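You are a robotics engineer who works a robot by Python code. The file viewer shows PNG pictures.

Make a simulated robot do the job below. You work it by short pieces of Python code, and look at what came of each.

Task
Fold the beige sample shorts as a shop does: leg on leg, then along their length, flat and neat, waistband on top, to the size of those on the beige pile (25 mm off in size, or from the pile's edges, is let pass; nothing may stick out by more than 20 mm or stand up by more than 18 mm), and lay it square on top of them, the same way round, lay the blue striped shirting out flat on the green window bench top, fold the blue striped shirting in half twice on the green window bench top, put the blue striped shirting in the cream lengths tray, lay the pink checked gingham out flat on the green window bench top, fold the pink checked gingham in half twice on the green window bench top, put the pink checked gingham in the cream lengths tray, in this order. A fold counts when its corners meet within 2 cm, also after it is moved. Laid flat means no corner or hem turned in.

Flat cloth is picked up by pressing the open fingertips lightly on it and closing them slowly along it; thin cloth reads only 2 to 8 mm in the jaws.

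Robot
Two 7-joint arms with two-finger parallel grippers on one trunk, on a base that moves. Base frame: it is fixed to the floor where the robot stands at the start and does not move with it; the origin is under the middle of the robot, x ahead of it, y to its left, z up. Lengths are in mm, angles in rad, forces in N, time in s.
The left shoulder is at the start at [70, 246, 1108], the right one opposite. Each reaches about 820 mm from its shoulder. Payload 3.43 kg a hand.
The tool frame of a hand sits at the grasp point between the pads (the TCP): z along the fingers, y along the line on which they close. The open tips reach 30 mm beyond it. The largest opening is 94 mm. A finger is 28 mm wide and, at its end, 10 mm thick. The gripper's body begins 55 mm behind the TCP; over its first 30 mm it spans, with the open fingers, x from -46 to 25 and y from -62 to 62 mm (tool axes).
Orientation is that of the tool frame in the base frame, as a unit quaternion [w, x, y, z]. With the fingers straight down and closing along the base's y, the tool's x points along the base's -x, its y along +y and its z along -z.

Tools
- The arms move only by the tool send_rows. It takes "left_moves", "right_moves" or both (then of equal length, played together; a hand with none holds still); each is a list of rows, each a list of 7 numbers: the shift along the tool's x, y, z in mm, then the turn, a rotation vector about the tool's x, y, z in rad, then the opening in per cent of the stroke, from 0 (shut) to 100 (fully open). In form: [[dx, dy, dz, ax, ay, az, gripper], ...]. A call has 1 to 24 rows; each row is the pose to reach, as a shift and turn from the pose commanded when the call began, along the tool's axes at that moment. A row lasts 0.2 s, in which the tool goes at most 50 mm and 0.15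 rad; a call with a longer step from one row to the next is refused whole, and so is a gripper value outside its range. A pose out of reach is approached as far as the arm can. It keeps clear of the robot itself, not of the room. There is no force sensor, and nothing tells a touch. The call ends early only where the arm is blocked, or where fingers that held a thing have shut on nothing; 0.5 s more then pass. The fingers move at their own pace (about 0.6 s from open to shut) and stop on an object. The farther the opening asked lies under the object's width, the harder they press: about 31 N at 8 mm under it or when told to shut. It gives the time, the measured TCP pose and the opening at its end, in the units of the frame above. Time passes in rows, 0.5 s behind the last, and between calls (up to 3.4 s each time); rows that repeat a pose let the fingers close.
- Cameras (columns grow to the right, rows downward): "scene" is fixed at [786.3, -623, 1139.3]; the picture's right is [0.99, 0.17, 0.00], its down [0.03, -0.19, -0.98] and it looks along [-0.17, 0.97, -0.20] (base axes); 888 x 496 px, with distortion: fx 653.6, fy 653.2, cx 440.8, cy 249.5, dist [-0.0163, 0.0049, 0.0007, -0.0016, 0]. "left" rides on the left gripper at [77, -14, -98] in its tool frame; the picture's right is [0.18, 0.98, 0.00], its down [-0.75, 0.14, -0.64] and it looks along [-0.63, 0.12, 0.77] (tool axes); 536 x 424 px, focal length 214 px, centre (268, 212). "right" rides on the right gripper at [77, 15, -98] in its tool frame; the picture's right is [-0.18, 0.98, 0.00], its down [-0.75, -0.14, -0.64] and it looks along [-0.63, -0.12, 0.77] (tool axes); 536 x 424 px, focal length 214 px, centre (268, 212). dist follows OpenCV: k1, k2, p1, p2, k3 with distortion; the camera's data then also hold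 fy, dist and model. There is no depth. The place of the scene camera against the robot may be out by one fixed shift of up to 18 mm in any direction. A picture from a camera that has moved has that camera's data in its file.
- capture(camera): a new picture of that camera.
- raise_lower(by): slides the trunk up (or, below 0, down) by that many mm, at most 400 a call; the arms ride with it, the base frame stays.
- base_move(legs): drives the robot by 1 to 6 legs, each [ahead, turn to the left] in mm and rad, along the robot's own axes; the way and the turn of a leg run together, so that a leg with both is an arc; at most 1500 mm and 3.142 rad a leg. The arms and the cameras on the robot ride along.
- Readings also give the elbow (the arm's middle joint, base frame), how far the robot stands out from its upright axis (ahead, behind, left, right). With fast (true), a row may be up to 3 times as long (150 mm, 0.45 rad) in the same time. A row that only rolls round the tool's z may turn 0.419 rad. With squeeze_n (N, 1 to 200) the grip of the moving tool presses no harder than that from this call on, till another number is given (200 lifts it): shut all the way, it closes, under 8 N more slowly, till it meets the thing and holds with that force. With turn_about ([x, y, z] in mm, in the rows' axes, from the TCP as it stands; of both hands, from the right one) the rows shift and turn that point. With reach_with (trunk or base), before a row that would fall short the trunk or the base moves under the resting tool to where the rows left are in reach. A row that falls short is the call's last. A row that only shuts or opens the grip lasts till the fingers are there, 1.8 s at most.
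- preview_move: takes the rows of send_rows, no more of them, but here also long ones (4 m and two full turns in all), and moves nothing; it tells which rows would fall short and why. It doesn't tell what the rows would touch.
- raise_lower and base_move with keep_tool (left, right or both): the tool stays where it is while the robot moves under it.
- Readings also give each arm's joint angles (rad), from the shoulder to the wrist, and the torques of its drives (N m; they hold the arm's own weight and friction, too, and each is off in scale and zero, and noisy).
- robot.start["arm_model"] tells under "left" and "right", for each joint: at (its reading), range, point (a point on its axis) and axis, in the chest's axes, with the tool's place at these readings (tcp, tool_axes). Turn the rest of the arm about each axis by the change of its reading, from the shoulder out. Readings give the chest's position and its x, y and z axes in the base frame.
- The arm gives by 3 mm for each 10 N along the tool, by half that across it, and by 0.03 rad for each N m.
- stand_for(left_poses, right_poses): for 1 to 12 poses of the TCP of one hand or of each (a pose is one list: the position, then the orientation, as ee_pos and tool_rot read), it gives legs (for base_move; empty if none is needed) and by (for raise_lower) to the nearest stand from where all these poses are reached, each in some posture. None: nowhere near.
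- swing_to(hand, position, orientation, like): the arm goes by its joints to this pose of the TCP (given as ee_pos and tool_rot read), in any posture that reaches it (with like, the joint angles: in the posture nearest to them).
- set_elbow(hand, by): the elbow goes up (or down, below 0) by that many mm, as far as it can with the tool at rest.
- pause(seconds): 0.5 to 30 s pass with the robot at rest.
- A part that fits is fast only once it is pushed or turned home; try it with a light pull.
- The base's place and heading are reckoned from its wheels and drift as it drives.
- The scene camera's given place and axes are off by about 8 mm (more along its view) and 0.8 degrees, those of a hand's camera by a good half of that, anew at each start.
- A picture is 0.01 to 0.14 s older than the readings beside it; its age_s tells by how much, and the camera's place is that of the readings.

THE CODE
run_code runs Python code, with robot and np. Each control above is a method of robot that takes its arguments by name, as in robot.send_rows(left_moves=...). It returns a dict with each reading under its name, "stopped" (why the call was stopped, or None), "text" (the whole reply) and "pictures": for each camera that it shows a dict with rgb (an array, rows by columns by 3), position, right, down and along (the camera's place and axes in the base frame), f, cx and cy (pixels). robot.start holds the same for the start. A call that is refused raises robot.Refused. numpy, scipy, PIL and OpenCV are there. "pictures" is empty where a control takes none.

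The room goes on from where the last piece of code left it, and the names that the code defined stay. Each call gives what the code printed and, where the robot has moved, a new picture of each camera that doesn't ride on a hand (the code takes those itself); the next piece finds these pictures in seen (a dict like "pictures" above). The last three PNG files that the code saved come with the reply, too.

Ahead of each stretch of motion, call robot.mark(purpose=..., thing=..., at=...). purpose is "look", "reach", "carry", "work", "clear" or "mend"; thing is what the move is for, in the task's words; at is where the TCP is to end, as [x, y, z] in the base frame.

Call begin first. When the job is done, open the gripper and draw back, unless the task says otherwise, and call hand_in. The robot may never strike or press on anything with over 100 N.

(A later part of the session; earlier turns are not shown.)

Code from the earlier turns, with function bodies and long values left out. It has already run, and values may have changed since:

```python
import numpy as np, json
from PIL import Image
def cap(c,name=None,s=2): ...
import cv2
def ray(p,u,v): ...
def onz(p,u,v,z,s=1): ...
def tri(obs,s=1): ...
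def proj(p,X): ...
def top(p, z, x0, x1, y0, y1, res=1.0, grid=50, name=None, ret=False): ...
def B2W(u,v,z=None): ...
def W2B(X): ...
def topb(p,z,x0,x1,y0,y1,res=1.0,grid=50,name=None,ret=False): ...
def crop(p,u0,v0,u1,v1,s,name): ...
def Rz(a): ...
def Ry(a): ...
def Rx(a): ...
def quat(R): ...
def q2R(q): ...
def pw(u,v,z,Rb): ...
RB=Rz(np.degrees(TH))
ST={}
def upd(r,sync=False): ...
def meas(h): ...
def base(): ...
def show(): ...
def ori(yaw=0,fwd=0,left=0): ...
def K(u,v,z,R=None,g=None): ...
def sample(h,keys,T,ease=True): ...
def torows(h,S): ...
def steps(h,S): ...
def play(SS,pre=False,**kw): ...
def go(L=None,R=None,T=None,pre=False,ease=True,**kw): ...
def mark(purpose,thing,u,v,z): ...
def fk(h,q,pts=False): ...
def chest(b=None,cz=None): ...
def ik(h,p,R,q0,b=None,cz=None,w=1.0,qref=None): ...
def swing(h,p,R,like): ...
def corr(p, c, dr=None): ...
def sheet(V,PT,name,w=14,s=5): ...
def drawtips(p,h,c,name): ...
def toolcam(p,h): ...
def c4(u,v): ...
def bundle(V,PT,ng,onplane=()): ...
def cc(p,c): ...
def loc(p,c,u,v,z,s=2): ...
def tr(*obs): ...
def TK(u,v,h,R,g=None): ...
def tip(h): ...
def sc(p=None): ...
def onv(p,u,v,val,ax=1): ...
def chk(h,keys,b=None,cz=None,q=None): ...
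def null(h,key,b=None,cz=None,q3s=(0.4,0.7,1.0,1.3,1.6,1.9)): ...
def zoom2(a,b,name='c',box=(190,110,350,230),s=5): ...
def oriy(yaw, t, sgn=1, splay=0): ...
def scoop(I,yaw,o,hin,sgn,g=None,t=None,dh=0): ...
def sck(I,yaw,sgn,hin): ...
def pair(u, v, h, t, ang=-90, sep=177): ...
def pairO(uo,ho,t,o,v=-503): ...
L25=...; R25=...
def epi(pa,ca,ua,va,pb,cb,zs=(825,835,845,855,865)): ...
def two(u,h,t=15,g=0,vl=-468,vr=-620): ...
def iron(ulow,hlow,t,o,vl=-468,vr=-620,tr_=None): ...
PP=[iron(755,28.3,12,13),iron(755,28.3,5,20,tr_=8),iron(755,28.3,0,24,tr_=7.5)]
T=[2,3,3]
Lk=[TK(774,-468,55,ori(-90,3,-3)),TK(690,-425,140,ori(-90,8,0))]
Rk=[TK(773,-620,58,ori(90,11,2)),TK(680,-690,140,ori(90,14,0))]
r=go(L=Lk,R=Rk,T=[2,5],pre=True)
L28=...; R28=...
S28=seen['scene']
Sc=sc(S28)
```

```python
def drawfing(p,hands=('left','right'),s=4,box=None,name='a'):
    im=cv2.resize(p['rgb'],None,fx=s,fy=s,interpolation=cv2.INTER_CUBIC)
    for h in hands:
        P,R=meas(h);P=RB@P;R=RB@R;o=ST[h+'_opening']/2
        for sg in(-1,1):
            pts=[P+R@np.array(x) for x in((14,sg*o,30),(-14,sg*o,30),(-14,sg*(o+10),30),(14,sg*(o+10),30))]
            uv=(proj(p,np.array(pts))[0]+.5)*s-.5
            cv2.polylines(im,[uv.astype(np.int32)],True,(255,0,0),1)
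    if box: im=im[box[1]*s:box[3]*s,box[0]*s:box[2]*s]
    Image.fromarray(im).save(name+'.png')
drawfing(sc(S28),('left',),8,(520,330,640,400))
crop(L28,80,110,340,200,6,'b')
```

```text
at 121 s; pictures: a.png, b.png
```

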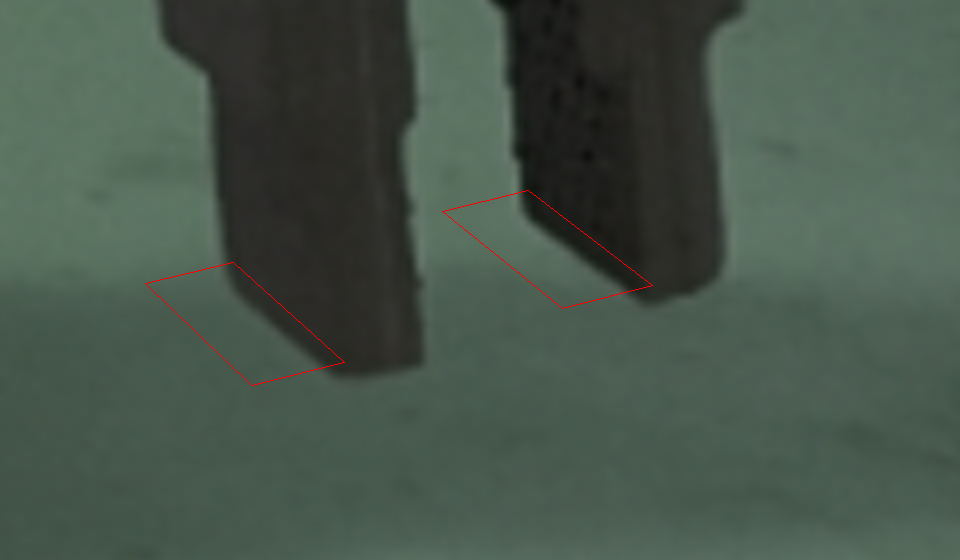

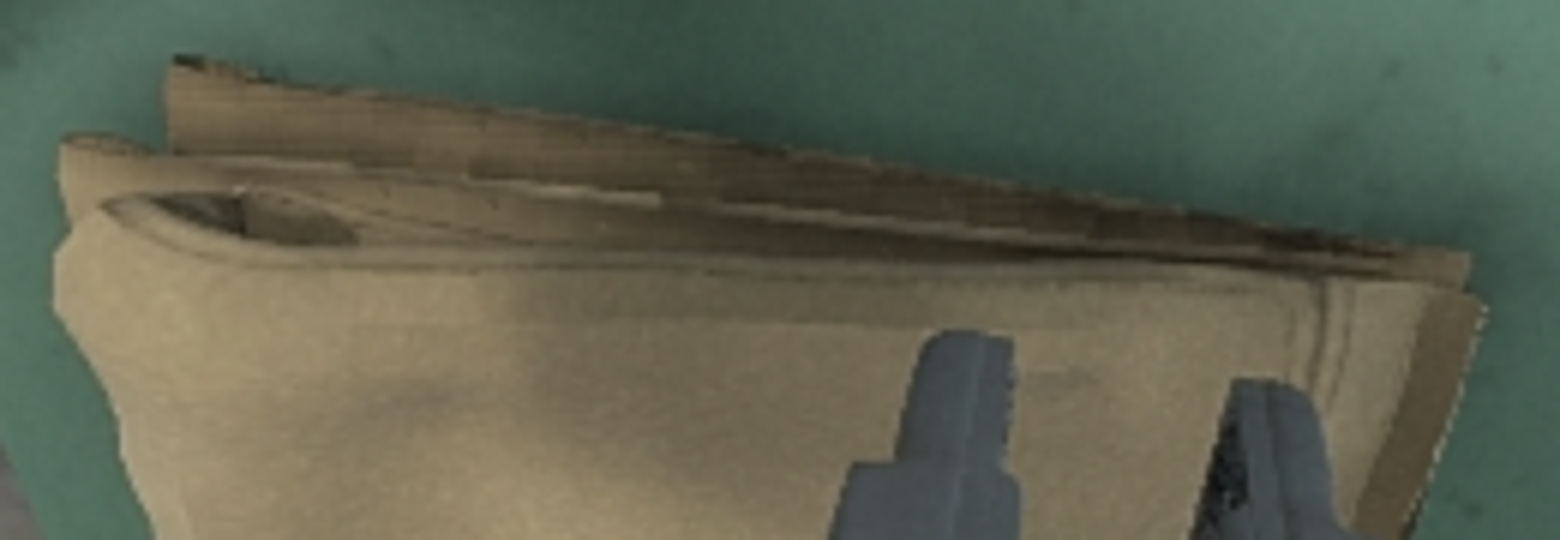

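```python
def gmask(h,o):
    # gripper mask for a hand camera at opening o (rough, by colour free polygon)
    m=np.ones((424,536),np.uint8)
    return m
def rect(p,z,u0,u1,v0,v1,res):
    q=dict(p)
    for k in('position','right','down','along'): q[k]=W2B(p[k])
    return top(q,z,u0,u1,v0,v1,res,0,None,True).astype(np.float32)
def beige(im): return (im[...,0]>im[...,2]*1.22)&(im[...,0]>im[...,1]*1.05)&(im[...,0]>50)
def sweep(pa,pb,box,zs,res=1.5,win=21,maskf=beige):
    S=[]
    for z in zs:
        A=rect(pa,z,*box,res);B=rect(pb,z,*box,res);M=(maskf(A)&maskf(B)).astype(np.float32)
        def hp(I):
            g=np.log(I.mean(2)+5);w=cv2.GaussianBlur(M,(0,0),6)+1e-4
            return (cv2.GaussianBlur(g,(0,0),0.9)-cv2.GaussianBlur(g*M,(0,0),6)/w)*cv2.erode(M,np.ones((3,3)))
        a,b=hp(A),hp(B);bx=lambda I:cv2.blur(I,(win,win))
        n=bx(a*b)/np.sqrt(bx(a*a)*bx(b*b)+1e-12);n[bx(M)<.6]=-1;S.append(n)
    S=np.array(S);return np.array(zs)[S.argmax(0)],S.max(0)
box=(510,800,-760,-440)
Z,Cq=sweep(cc(L28,'left'),cc(R28,'right'),box,np.arange(826,878,1.0))
for u in range(780,519,-20):
    print(u,' '.join(('%4d'%(Z[int((800-u)/1.5),int((-440-v)/1.5)]-825) if Cq[int((800-u)/1.5),int((-440-v)/1.5)]>.45 else '   .') for v in range(-460,-745,-20)))
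Z,Cq=sweep(cc(L25,'left'),cc(R25,'right'),box,np.arange(826,878,1.0))
print()
for u in range(780,519,-20):
    print(u,' '.join(('%4d'%(Z[int((800-u)/1.5),int((-440-v)/1.5)]-825) if Cq[int((800-u)/1.5),int((-440-v)/1.5)]>.45 else '   .') for v in range(-460,-745,-20)))
```

```text
780    .    .    .    .    .    .    .    .    .    .    .    .    .    .    .
760    .    .    .    .    .    .    .    .    .    .    .    .    .    .    .
740    .    1    .    .    .    .    .    .    4    .    .    .    .    .    .
720    1    6   26    .    .    .   27   25    5    .    .    .    .    .    .
700    .    .    .    .    .   48   47    .    .    .    .    .    .    .    .
680    .    .    .    .    .    .    .    .    .    .    .    .    .    .    .
660    .    .    .    .    .    .    .    .    .    .    .    .    .    .    .
640    .    .    .    .    .    7    .    .    .    .    .    .    .    .    .
620    .    .    .   29    .   26   26    .    .    .    .    .    .    .    .
600    .    .    .   22   27    .   26   21    .    .    .    .    .    .    .
580    .    .    .    .   27    .    .    .    .    .    .    .    .    .    .
560    .    .    .    .    .   25   26    .    .    .    .    .    .    .    .
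540    .    .    .    .    .   33    .    .    .    .    .    .    .    .    .
520    .    .    .    .    .    .    .    .    .    .    .    .    .    .    .

780    .    .    .    .    .    .    .    .    .    .    .    .    .    .    .
760    .    .    .    .    2   19   16   13    .    .    .    .    .    .    .
740    .    .    .    .    .   24   40   37   26    .    .    .    .    .    .
720    .    .    .    .    .    .    6   36   24    .    .    .    .    .    .
700    .    .    .    .    .    .    .   28    .    .    .    .    .    .    .
680    .    .    .    .    .    .    .    .    .    .    .    .    .    .    .
660    6    .    .    .    .    .    .    .    .    .    .    .    .    .    .
640    .   34   30    .    .    .    .    .    .    .    .    .    .    .    .
620   10   33   30   23    3    .    .    .   25   28   28    .    .    .    .
600   11   30   26   27   27   28   27   27   26   29   29   35    .    .    .
580    9   30   28   29   29   29   38   28   29   31   30   16    .    .    .
560    .    .    .    .    .    .    .    .    .    .    .    .    .    .    .
540    .    .    .    .    .    .    .    .    .    .    .    .    .    .    .
520    .    .    .    .    .    .    .    .    .    .    .    .    .    .    .
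at 121 s; pictures: none, as the robot has not moved
```

```python
def pat(ul,vl,ur,vr,h,g=14): return TK(ul,vl,h,ori(-90,0,-2),g),TK(ur,vr,h,ori(90,0,2),g)
PP=[pat(556,-472,552,-640,100),pat(554,-472,550,-640,55),pat(554,-472,550,-640,34),pat(554,-472,550,-640,33),pat(554,-472,550,-640,70),pat(590,-455,560,-660,125)]
Lk=[p[0] for p in PP];Rk=[p[1] for p in PP];T=[5,2,3,2,2,3]
r=go(L=Lk,R=Rk,T=T,pre=True)
if 'short' not in r['text']:
    mark('work','beige sample shorts',552,-555,865)
    go(L=Lk[:4],R=Rk[:4],T=T[:4]);print(tip('left'),tip('right'));La=cap('left','a');Ra=cap('right','b')
    go(L=Lk[4:],R=Rk[4:],T=T[4:])
    L29=cap('left');R29=cap('right');S29=cap('scene','x')
    Image.fromarray(np.vstack([S28['rgb'][455:,390:740],S29['rgb'][455:,390:740]])).resize((1750,410),Image.BICUBIC).save('c.png')
    cap('left');cap('right');Image.open('c.png').save('d.png')
```

```text
rows 17 {'left': [37.196, 0.038], 'right': [35.235, 0.066]}
every row is in reach
rows 12 {'left': [37.196, 0.038], 'right': [35.235, 0.066]}
t 123.8 stopped None base [ 341.3 -158.2  -55.6] chest z 1109.2
left [ 553.1 -470.6  864.6] err [-0.9  0.3  1.3] rot err [-0.2 -0.   0. ] open 13.8 q [1.48, 0.4, 1.49, 1.98, -1.17, -1.78, 1.54] elbow [ 815. -255. 1083.]
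right [ 548.8 -639.7  864. ] err [-1.2  1.3  0.7] rot err [ 0.  -0.2  0. ] open 13.0 q [1.92, 0.46, 0.98, 1.63, -0.84, -1.34, -1.18] elbow [ 240. -629. 1185.]
[ 553.1 -471.8   34.3] [ 548.9 -638.7   33.7]
rows 5 {'left': [27.468, 0.0], 'right': [23.086, 0.0]}
t 125.4 stopped None base [ 341.3 -158.2  -55.6] chest z 1108.5
left [ 589.5 -453.9  955.3] err [-0.5  0.1  0. ] rot err [-0.1  0.   0. ] open 13.8 q [1.68, 0.55, 1.58, 2.07, -0.88, -1.9, 1.53] elbow [ 839. -221. 1137.]
right [ 559.1 -660.7  955. ] err [-0.9  0.4 -0.3] rot err [ 0.  -0.2  0.1] open 12.7 q [2.05, 0.46, 1.03, 1.53, -0.62, -1.55, -1.2] elbow [ 235. -618. 1220.]
at 125 s; pictures: scene, left.png, right.png, d.png
```

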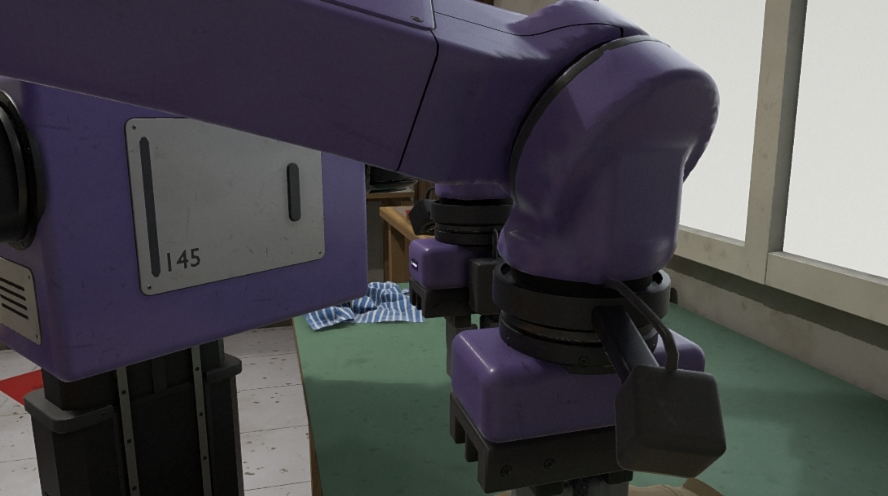

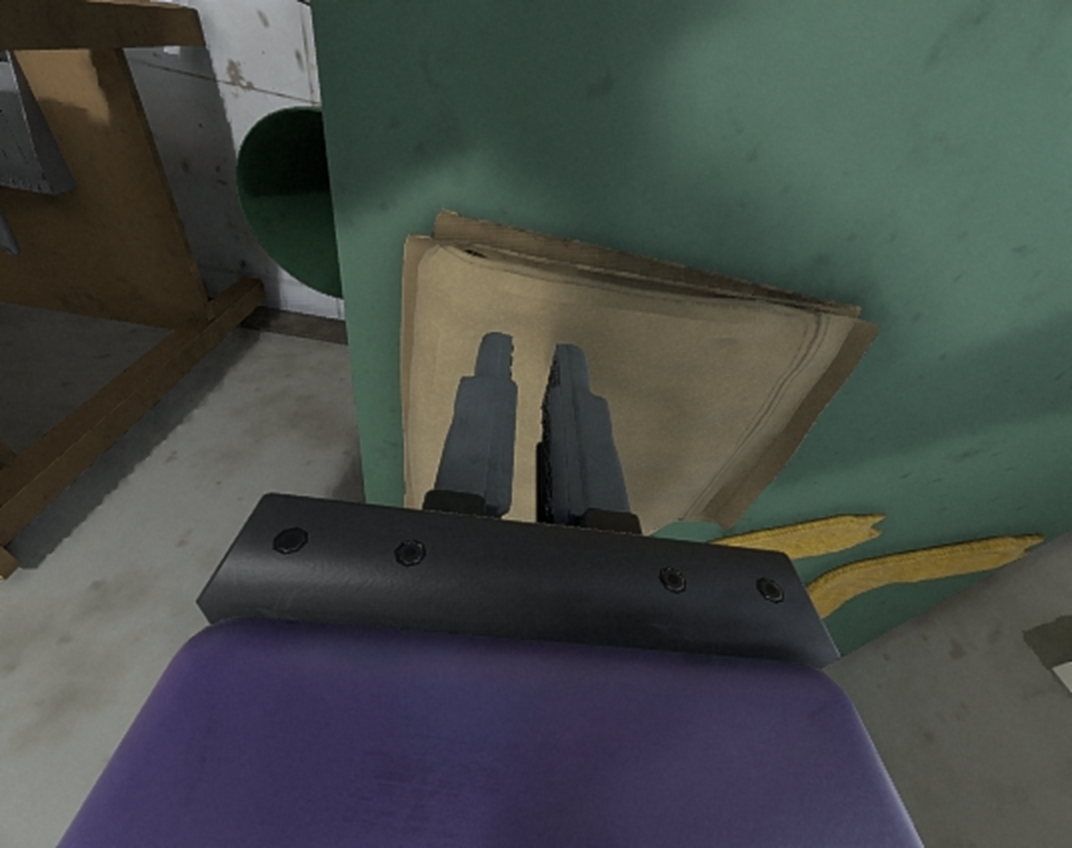

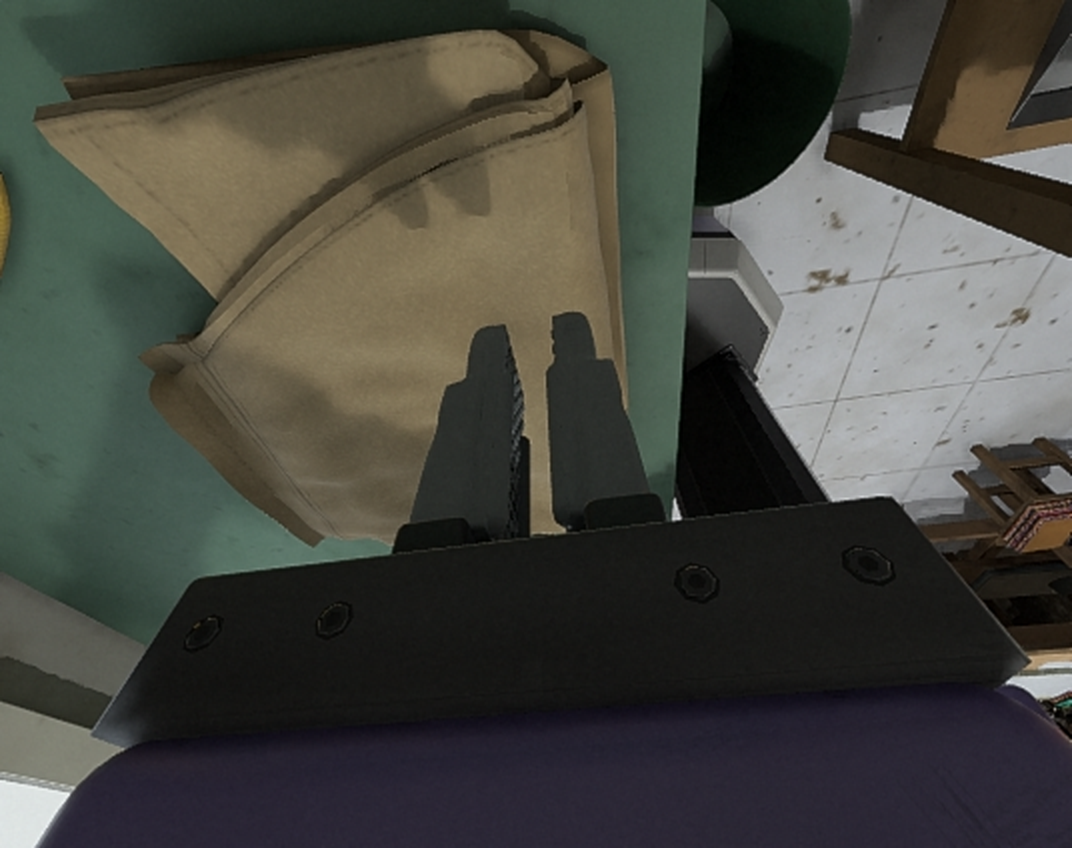

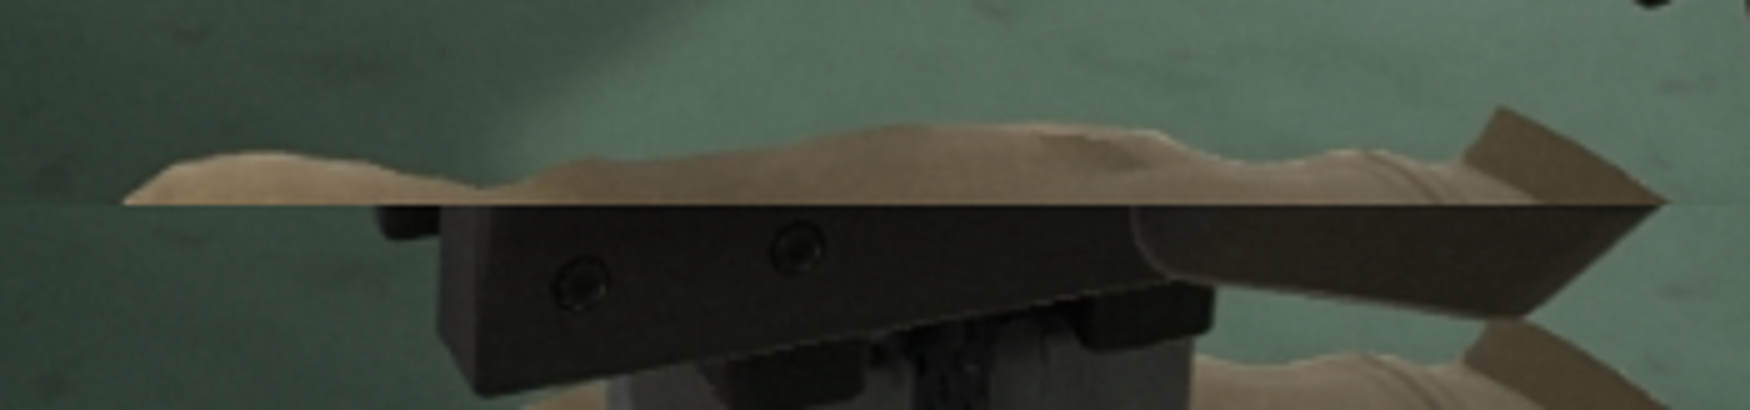

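```python
def pat2(h): return TK(662,-468,h,ori(-90,0,-2),52),TK(600,-690,h,ori(90,0,2),52)
PP=[pat2(85),pat2(52),pat2(32.5),pat2(32),pat2(70)]
Lk=[p[0] for p in PP]+[TK(640,-420,160,ori(-80,0,0),40)];Rk=[p[1] for p in PP]+[TK(600,-700,160,ori(80,0,0),40)];T=[3,2,3,1,2,4]
r=go(L=Lk,R=Rk,T=T,pre=True)
if 'short' not in r['text']:
    mark('work','beige sample shorts',630,-580,862)
    go(L=Lk,R=Rk,T=T)
    L30=cap('left');R30=cap('right')
    Z,Cq=sweep(cc(L30,'left'),cc(R30,'right'),box,np.arange(826,878,1.0))
    for u in range(780,519,-20):
        print(u,' '.join(('%4d'%(Z[int((800-u)/1.5),int((-440-v)/1.5)]-825) if Cq[int((800-u)/1.5),int((-440-v)/1.5)]>.45 else '   .') for v in range(-460,-745,-20)))
    A=topb(cc(L30,'left'),843,480,850,-820,-380,0.6,50,None,True);B=topb(cc(R30,'right'),843,480,850,-820,-380,0.6,50,None,True)
    Image.fromarray(np.hstack([A,B])).save('c.png')
```

```text
rows 15 {'left': [34.979, 0.06], 'right': [27.0, 0.06]}
every row is in reach
rows 15 {'left': [34.979, 0.06], 'right': [27.0, 0.06]}
t 129.2 stopped None base [ 341.3 -158.2  -55.6] chest z 1109.1
left [ 639.2 -420.   990.4] err [-0.8 -0.   0.1] rot err [ 0.1 -0.1  0.1] open 39.7 q [1.78, 0.74, 1.58, 2.13, -0.7, -1.98, 1.63] elbow [ 859. -167. 1159.]
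right [ 598.4 -699.7  990.1] err [-1.6  0.3 -0.2] rot err [ 0.1 -0.4  0.1] open 40.0 q [2.04, 0.3, 1.04, 1.23, -0.51, -1.66, -1.11] elbow [ 278. -604. 1223.]
780    .    .    .    .    .    .    .    .    .    .    .    .    .    .    .
760    .    .    .    .    .    .    .    .    .    .    .    .    .    .    .
740    .    .    .    .    .    .    .    .    .   12    .    .    .    .    .
720    .    .    .    .    .    .    .    .    .    .    .    .    .    .    .
700    .    .    .   28   29    .    .    .    .    .    .    .    .    .    .
680    .   28   28   27   28   29    .    .    .    .    .    .    .    .    .
660    .    .    .   27   29   29   27   26    8    .    .    .    .    .    .
640    .   25   25   27   28    .    .    .    .    .    .    .    .    .    .
620    .    .    .    .    .    .    .    .    .    .    .    .    .    .    .
600    .    .    .    .    .    .    .    .    .    .    .    .    .    .    .
580    .    .    .    .    .    .    .    .    .    .    .    .    .    .    .
560    .    .    .    .    .    .    .    .    .    .    .    .    .    .    .
540    .    .    .    .    .    .    .   12   21   12   13    1    1    .    .
520    .    .    .    .    .    .    .    .    .    .    .    .    .    .    .
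at 129 s; pictures: scene, left.png, right.png, c.png
```

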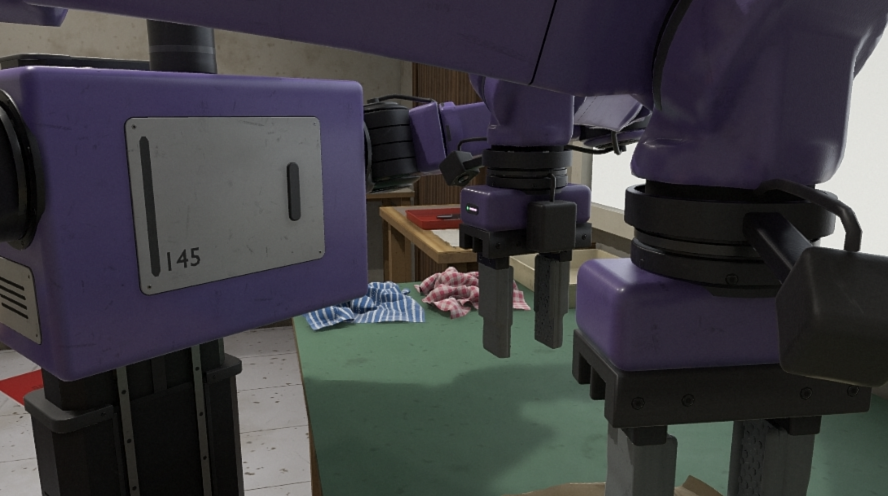

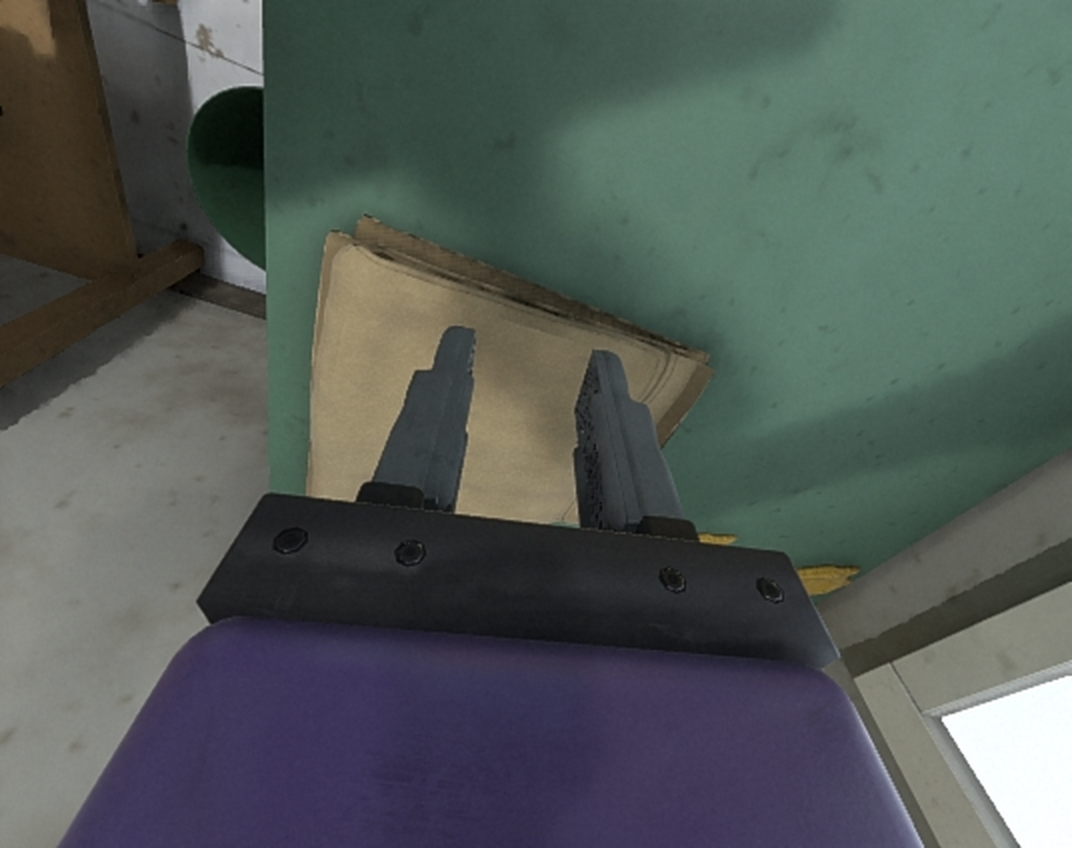

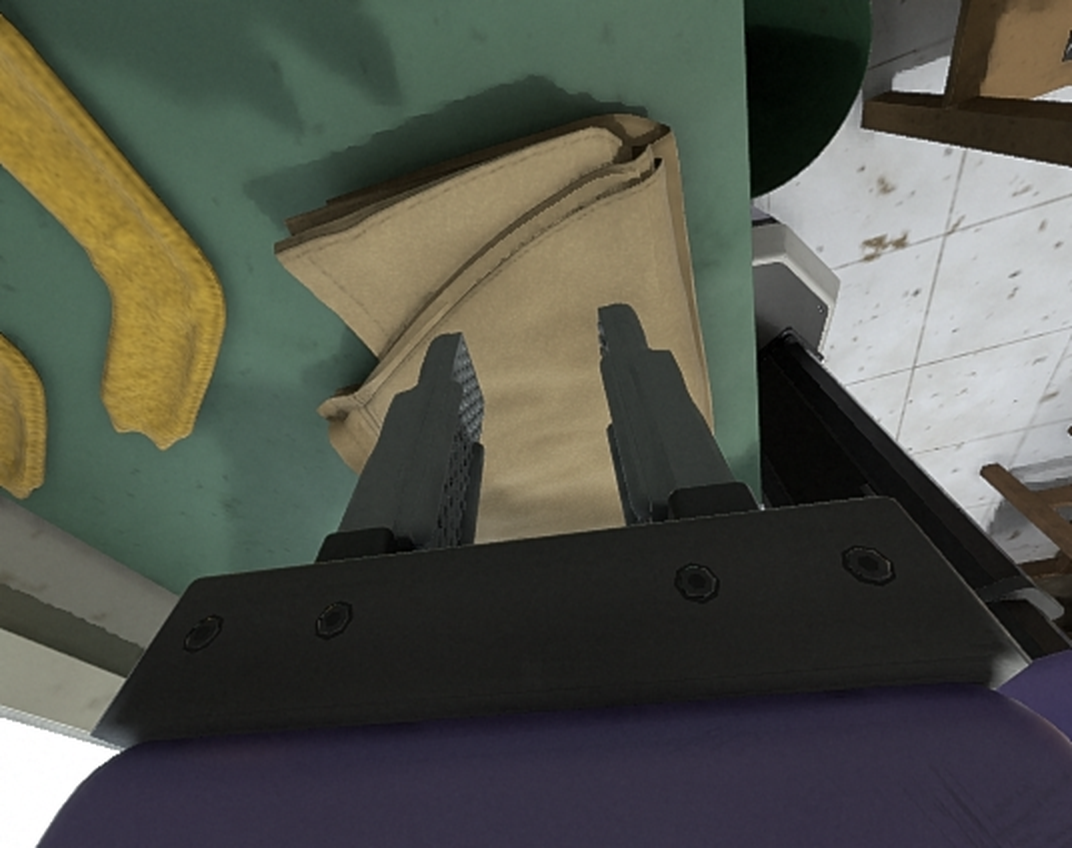

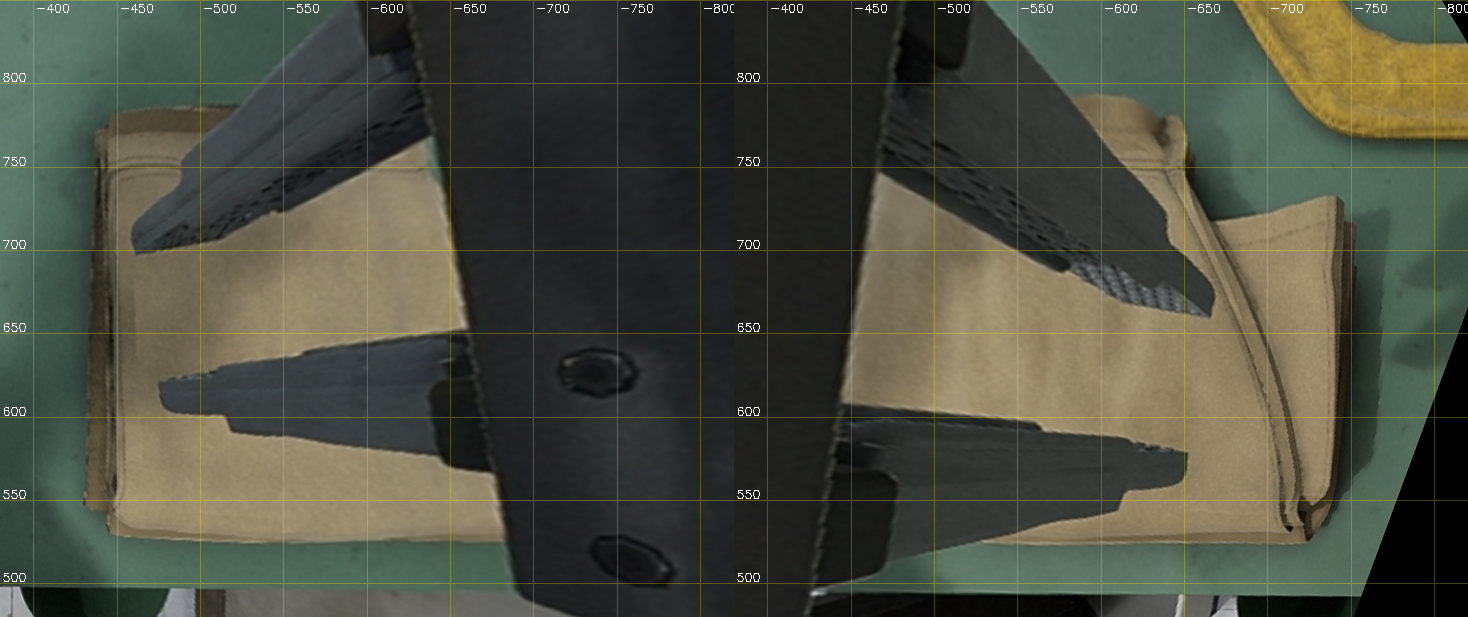

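```python
mark('reach','blue striped shirting',600,150,900)
r=robot.base_move(legs=[[0,float(np.radians(88))]]);upd(r,True);show()
L31=cap('left');R31=cap('right')
A=topb(cc(L31,'left'),810,450,1000,50,500,0.6,50,None,True);B=topb(cc(R31,'right'),810,450,1000,50,500,0.6,50,None,True)
Image.fromarray(np.hstack([A,B])).save('c.png')
```

```text
t 133.5 stopped None base [ 344.3 -156.2   34.6] chest z 1109.1
left [608.1 136.9 990.8] err [0. 0. 0.] rot err [0. 0. 0.] open 39.7 q [1.79, 0.74, 1.58, 2.13, -0.7, -1.98, 1.63] elbow [ 356.  357. 1160.]
right [887.8  95.3 989.6] err [0. 0. 0.] rot err [0. 0. 0.] open 40.0 q [2.04, 0.3, 1.04, 1.23, -0.52, -1.66, -1.11] elbow [ 791. -225. 1223.]
at 134 s; pictures: scene, left.png, right.png, c.png
```

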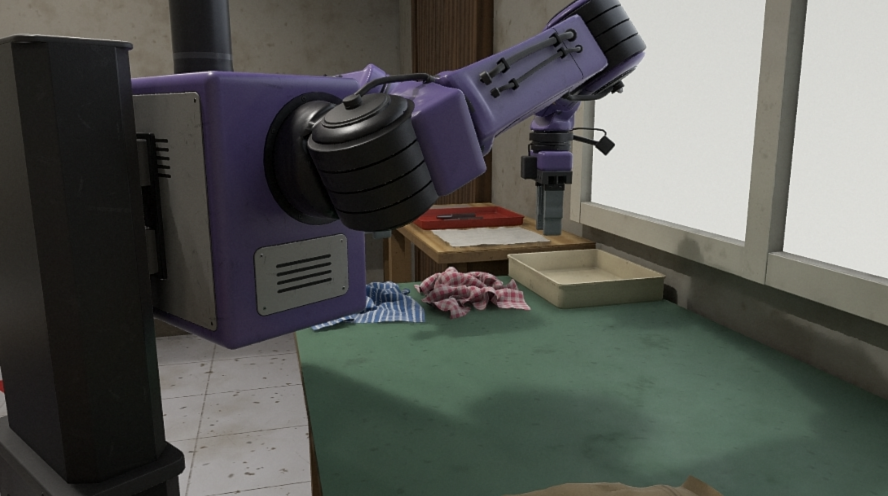

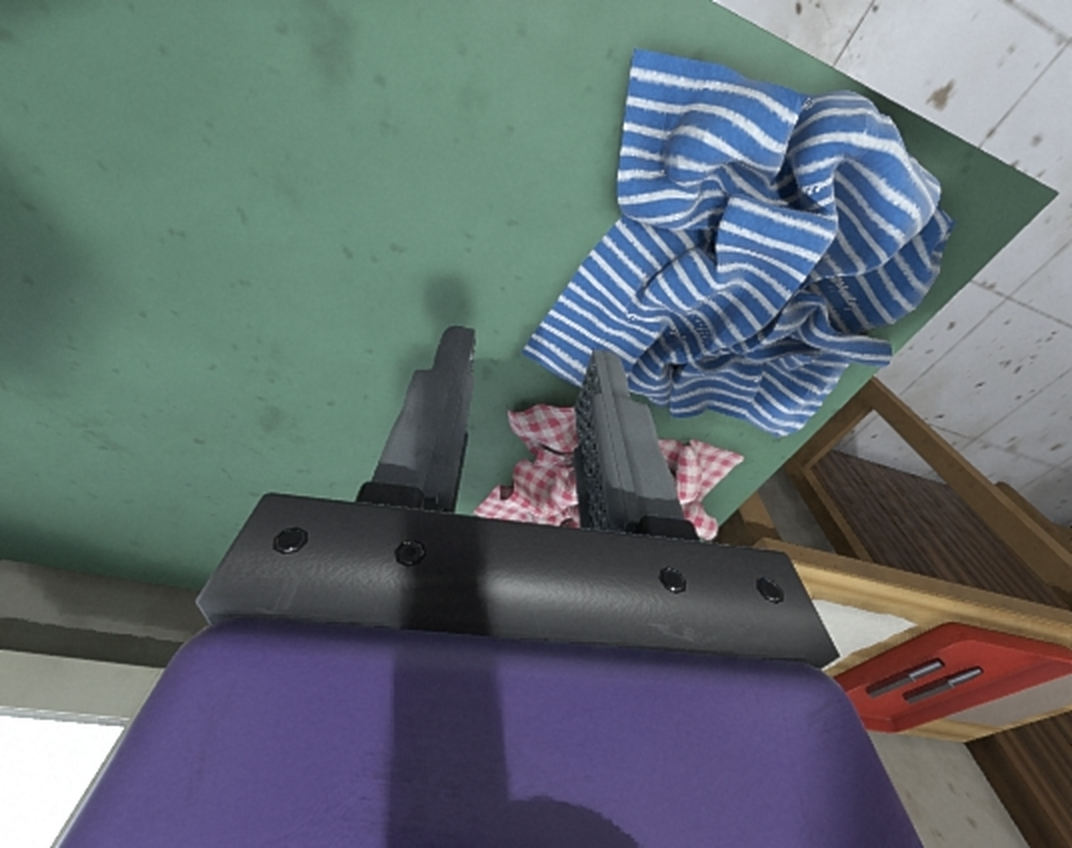

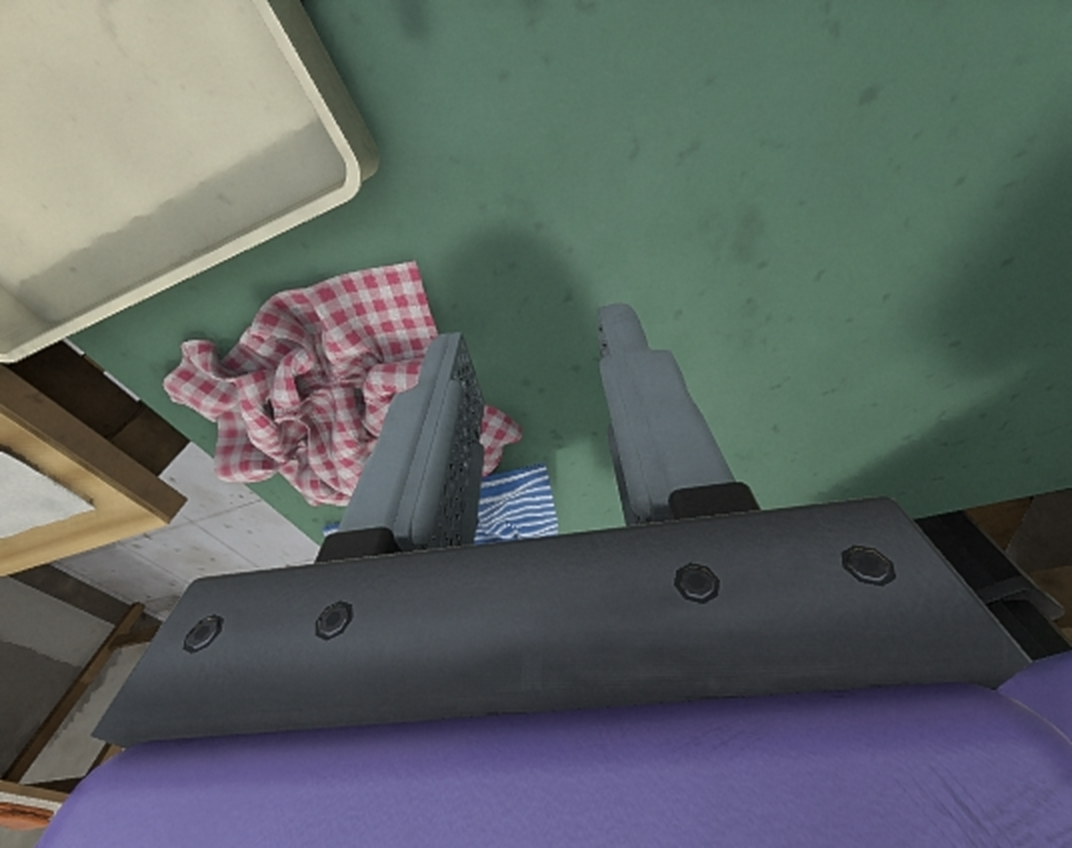

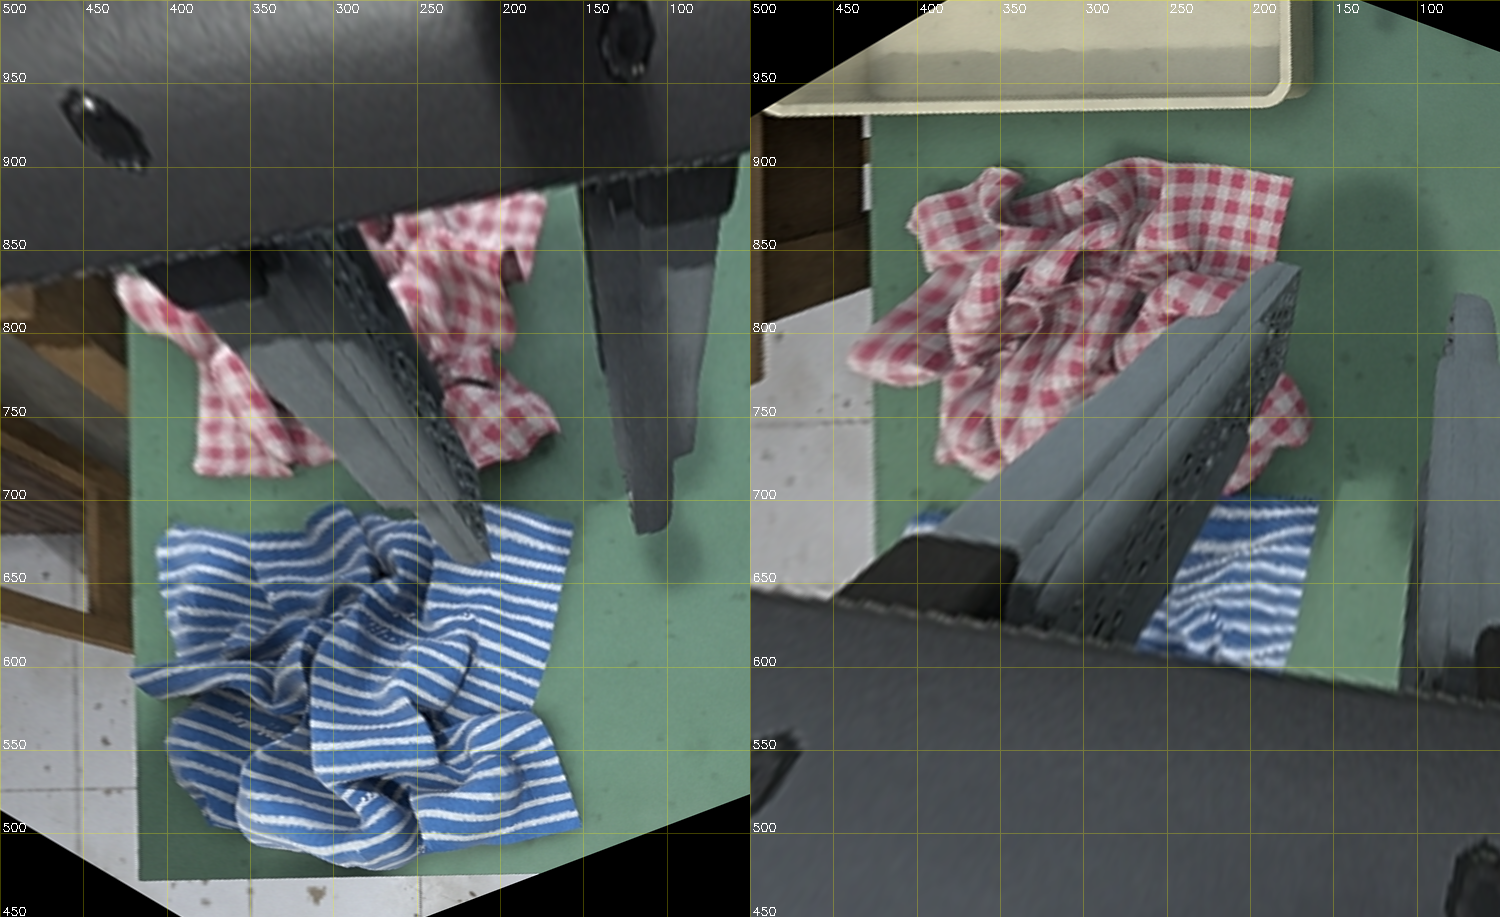

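```python
print('F',tr((L31,'left',523,352),(R31,'right',545,464)),'G',loc(L31,'left',635,48,806),loc(L31,'left',635,48,812),'G edge',loc(L31,'left',620,150,808),'F edge',loc(L31,'left',570,285,804))
def edgegrip(E,yaw,sgn,o=44,inside=32,h=1.0,t=2.0,dh=0,splay=0):
    # E: point on the hem; yaw: turn of the inward direction from +v
    n=Rz(yaw)@np.array([0,1.,0]);m=np.array([E[0],E[1],0])+n*(inside-o/2)
    return m,n
def EK(E,yaw,sgn,d,h,g,t=2.0,splay=0):
    n=Rz(yaw)@np.array([0,1.,0]);m=np.array([E[0],E[1],0])+n*d
    return TK(m[0],m[1],h,oriy(yaw,t,sgn,splay),g)
EG=(520,159);EF=(675,162)
Lk=[EK(EG,17,1,10,70,44),EK(EG,17,1,10,28,44)];Rk=[EK(EF,-11,-1,10,70,44,splay=-2),EK(EF,-11,-1,10,28,44,splay=-2)];T=[7,2]
r=go(L=Lk,R=Rk,T=T,pre=True)
if 'short' not in r['text']:
    go(L=Lk,R=Rk,T=T)
    L32=cap('left');R32=cap('right')
```

```text
F (array([690.1, 160.2, 801. ]), [1.2, 1.2]) G [503.4 152.2 806. ] [503.9 151.3 812. ] G edge [544.6 165.2 808. ] F edge [627.2 171.  804. ]
rows 9 {'left': [23.086, 0.024], 'right': [44.75, 0.009]}
every row is in reach
rows 9 {'left': [23.086, 0.024], 'right': [44.75, 0.009]}
t 135.9 stopped None base [ 344.3 -156.2   34.5] chest z 1108.1
left [517.2 167.7 858. ] err [-0.2  0.1 -0.3] rot err [-0.3  0.1  0. ] open 42.7 q [1.51, 1.07, 1.41, 2.44, -1.21, -1.79, 1.64] elbow [ 264.  376. 1093.]
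right [677.2 171.3 858.7] err [-0.5  0.7  0.4] rot err [ 0.  -0.2 -0.3] open 42.9 q [1.93, -0.05, 1.0, 1.45, -0.74, -1.22, -0.74] elbow [ 746. -133. 1194.]
at 136 s; pictures: scene, left.png, right.png
```

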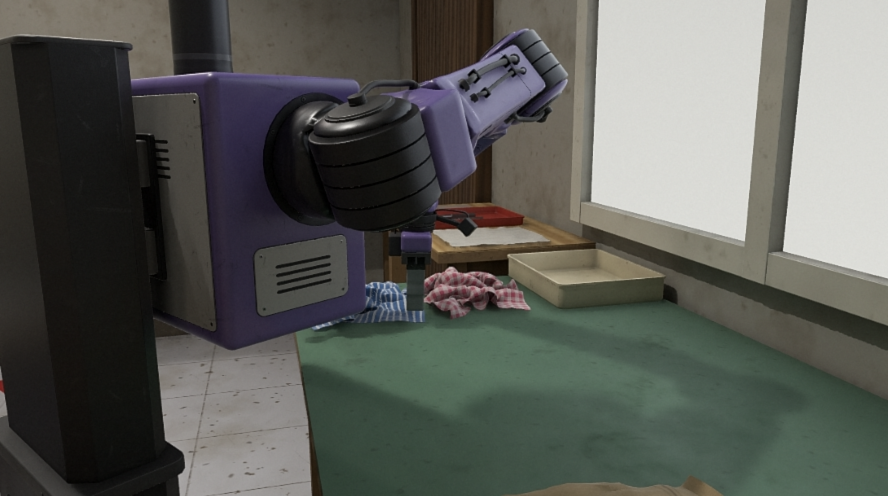

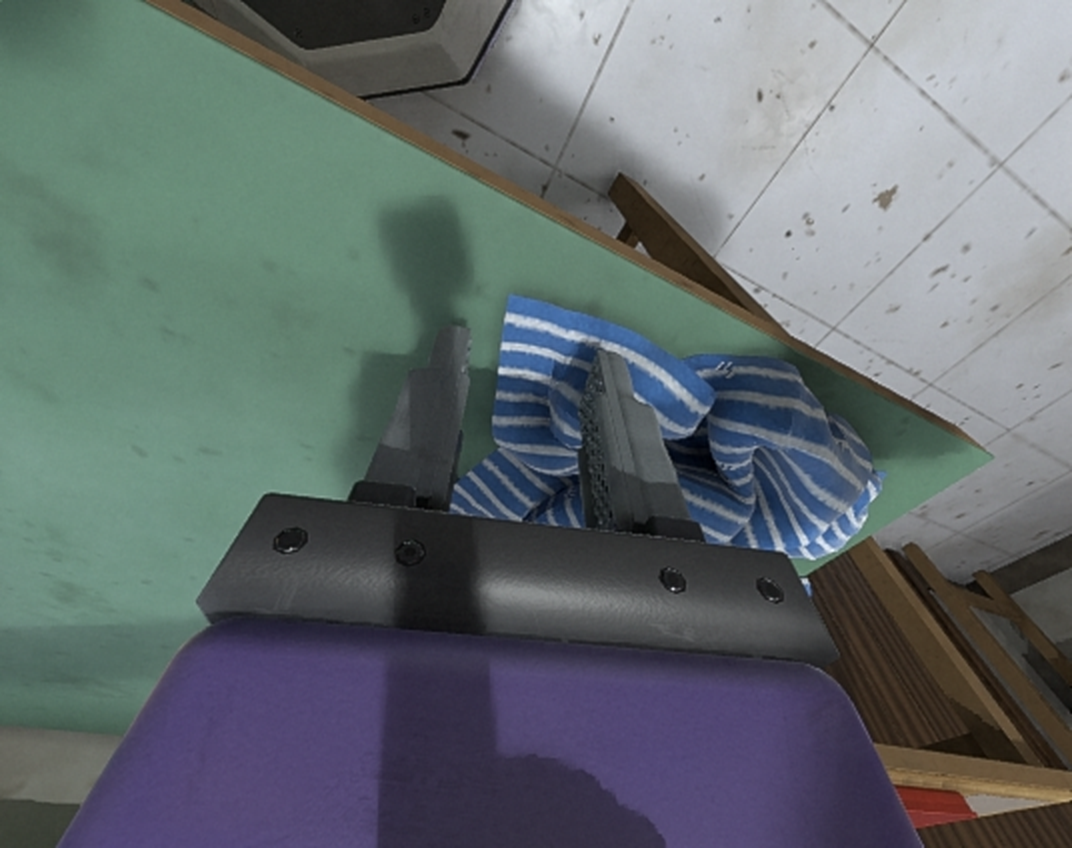

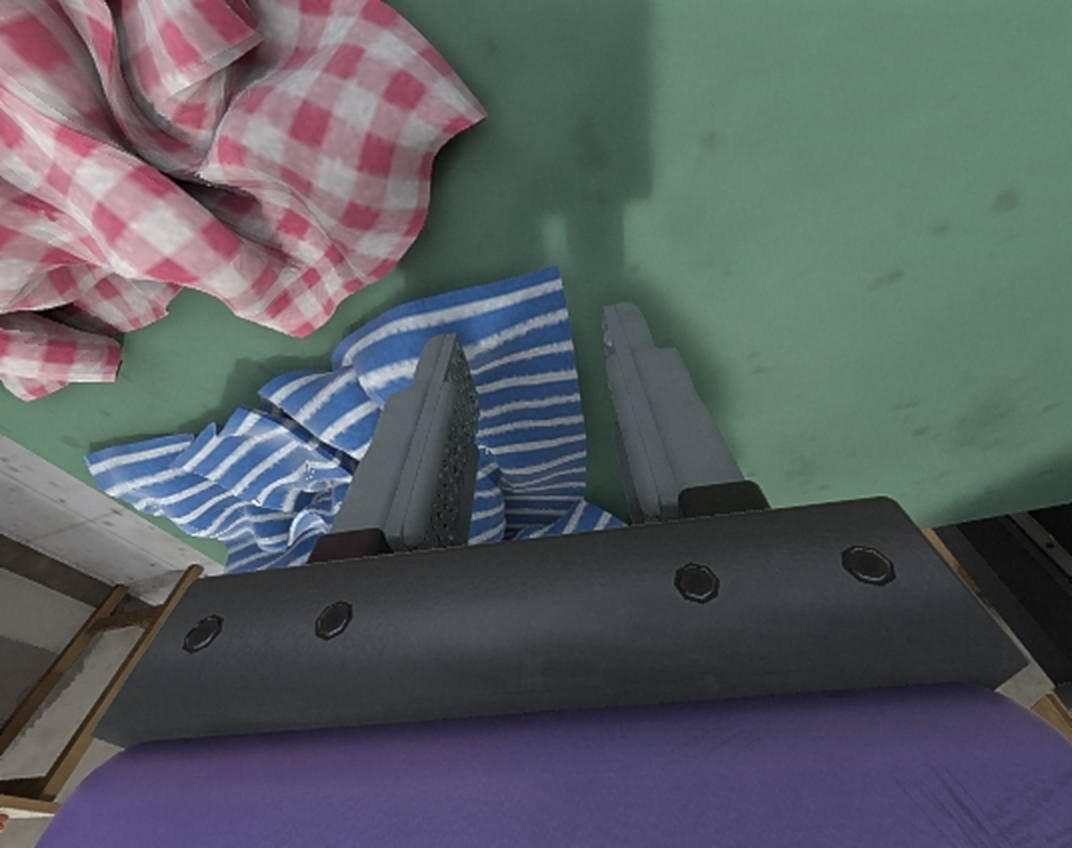

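```python
print('G',tr((L32,'left',510,294),(L31,'left',635,48)),'F',tr((R32,'right',558,267),(L31,'left',523,352)))
def pinchkeys(E,yaw,sgn,splay=0,o=44,d0=10,d1=22,h0=-0.3,h1=-0.8,t=2.0):
    return [EK(E,yaw,sgn,d0,8,o,t,splay),EK(E,yaw,sgn,d0,h0,o,t,splay),EK(E,yaw,sgn,d0+1.5,h0,o,t,splay),EK(E,yaw,sgn,d1-1.5,h1,3,t,splay),EK(E,yaw,sgn,d1,h1+.5,0,t,splay)]
Lk=pinchkeys(EG,17,1);Rk=pinchkeys(EF,-11,-1,-2)
mark('work','blue striped shirting',597,182,830)
go(L=Lk,R=Rk,T=[2,2,1,6,1],ease=False)
L33=cap('left');R33=cap('right');zoom2(L33,R33)
```

```text
G (array([503. , 153. , 802.4]), [0.2, 0.2]) F (array([690.2, 160.1, 800.4]), [1.0, 1.0])
rows 12 {'left': [10.0, 0.0], 'right': [10.0, 0.0]}
t 138.7 stopped None base [ 344.3 -156.2   34.5] chest z 1108.1
left [513.5 178.  831.2] err [-0.3 -1.   1.2] rot err [-0.2 -0.1 -0.1] open 1.9 q [1.46, 1.09, 1.36, 2.41, -1.33, -1.72, 1.57] elbow [ 255.  375. 1084.]
right [679.8 182.  831.8] err [-0.3 -0.4  1.8] rot err [ 0.1 -0.1 -0.2] open 1.9 q [1.86, -0.1, 0.98, 1.36, -0.76, -1.19, -0.78] elbow [ 741. -119. 1174.]
at 139 s; pictures: scene, left.png, right.png, c.png
```

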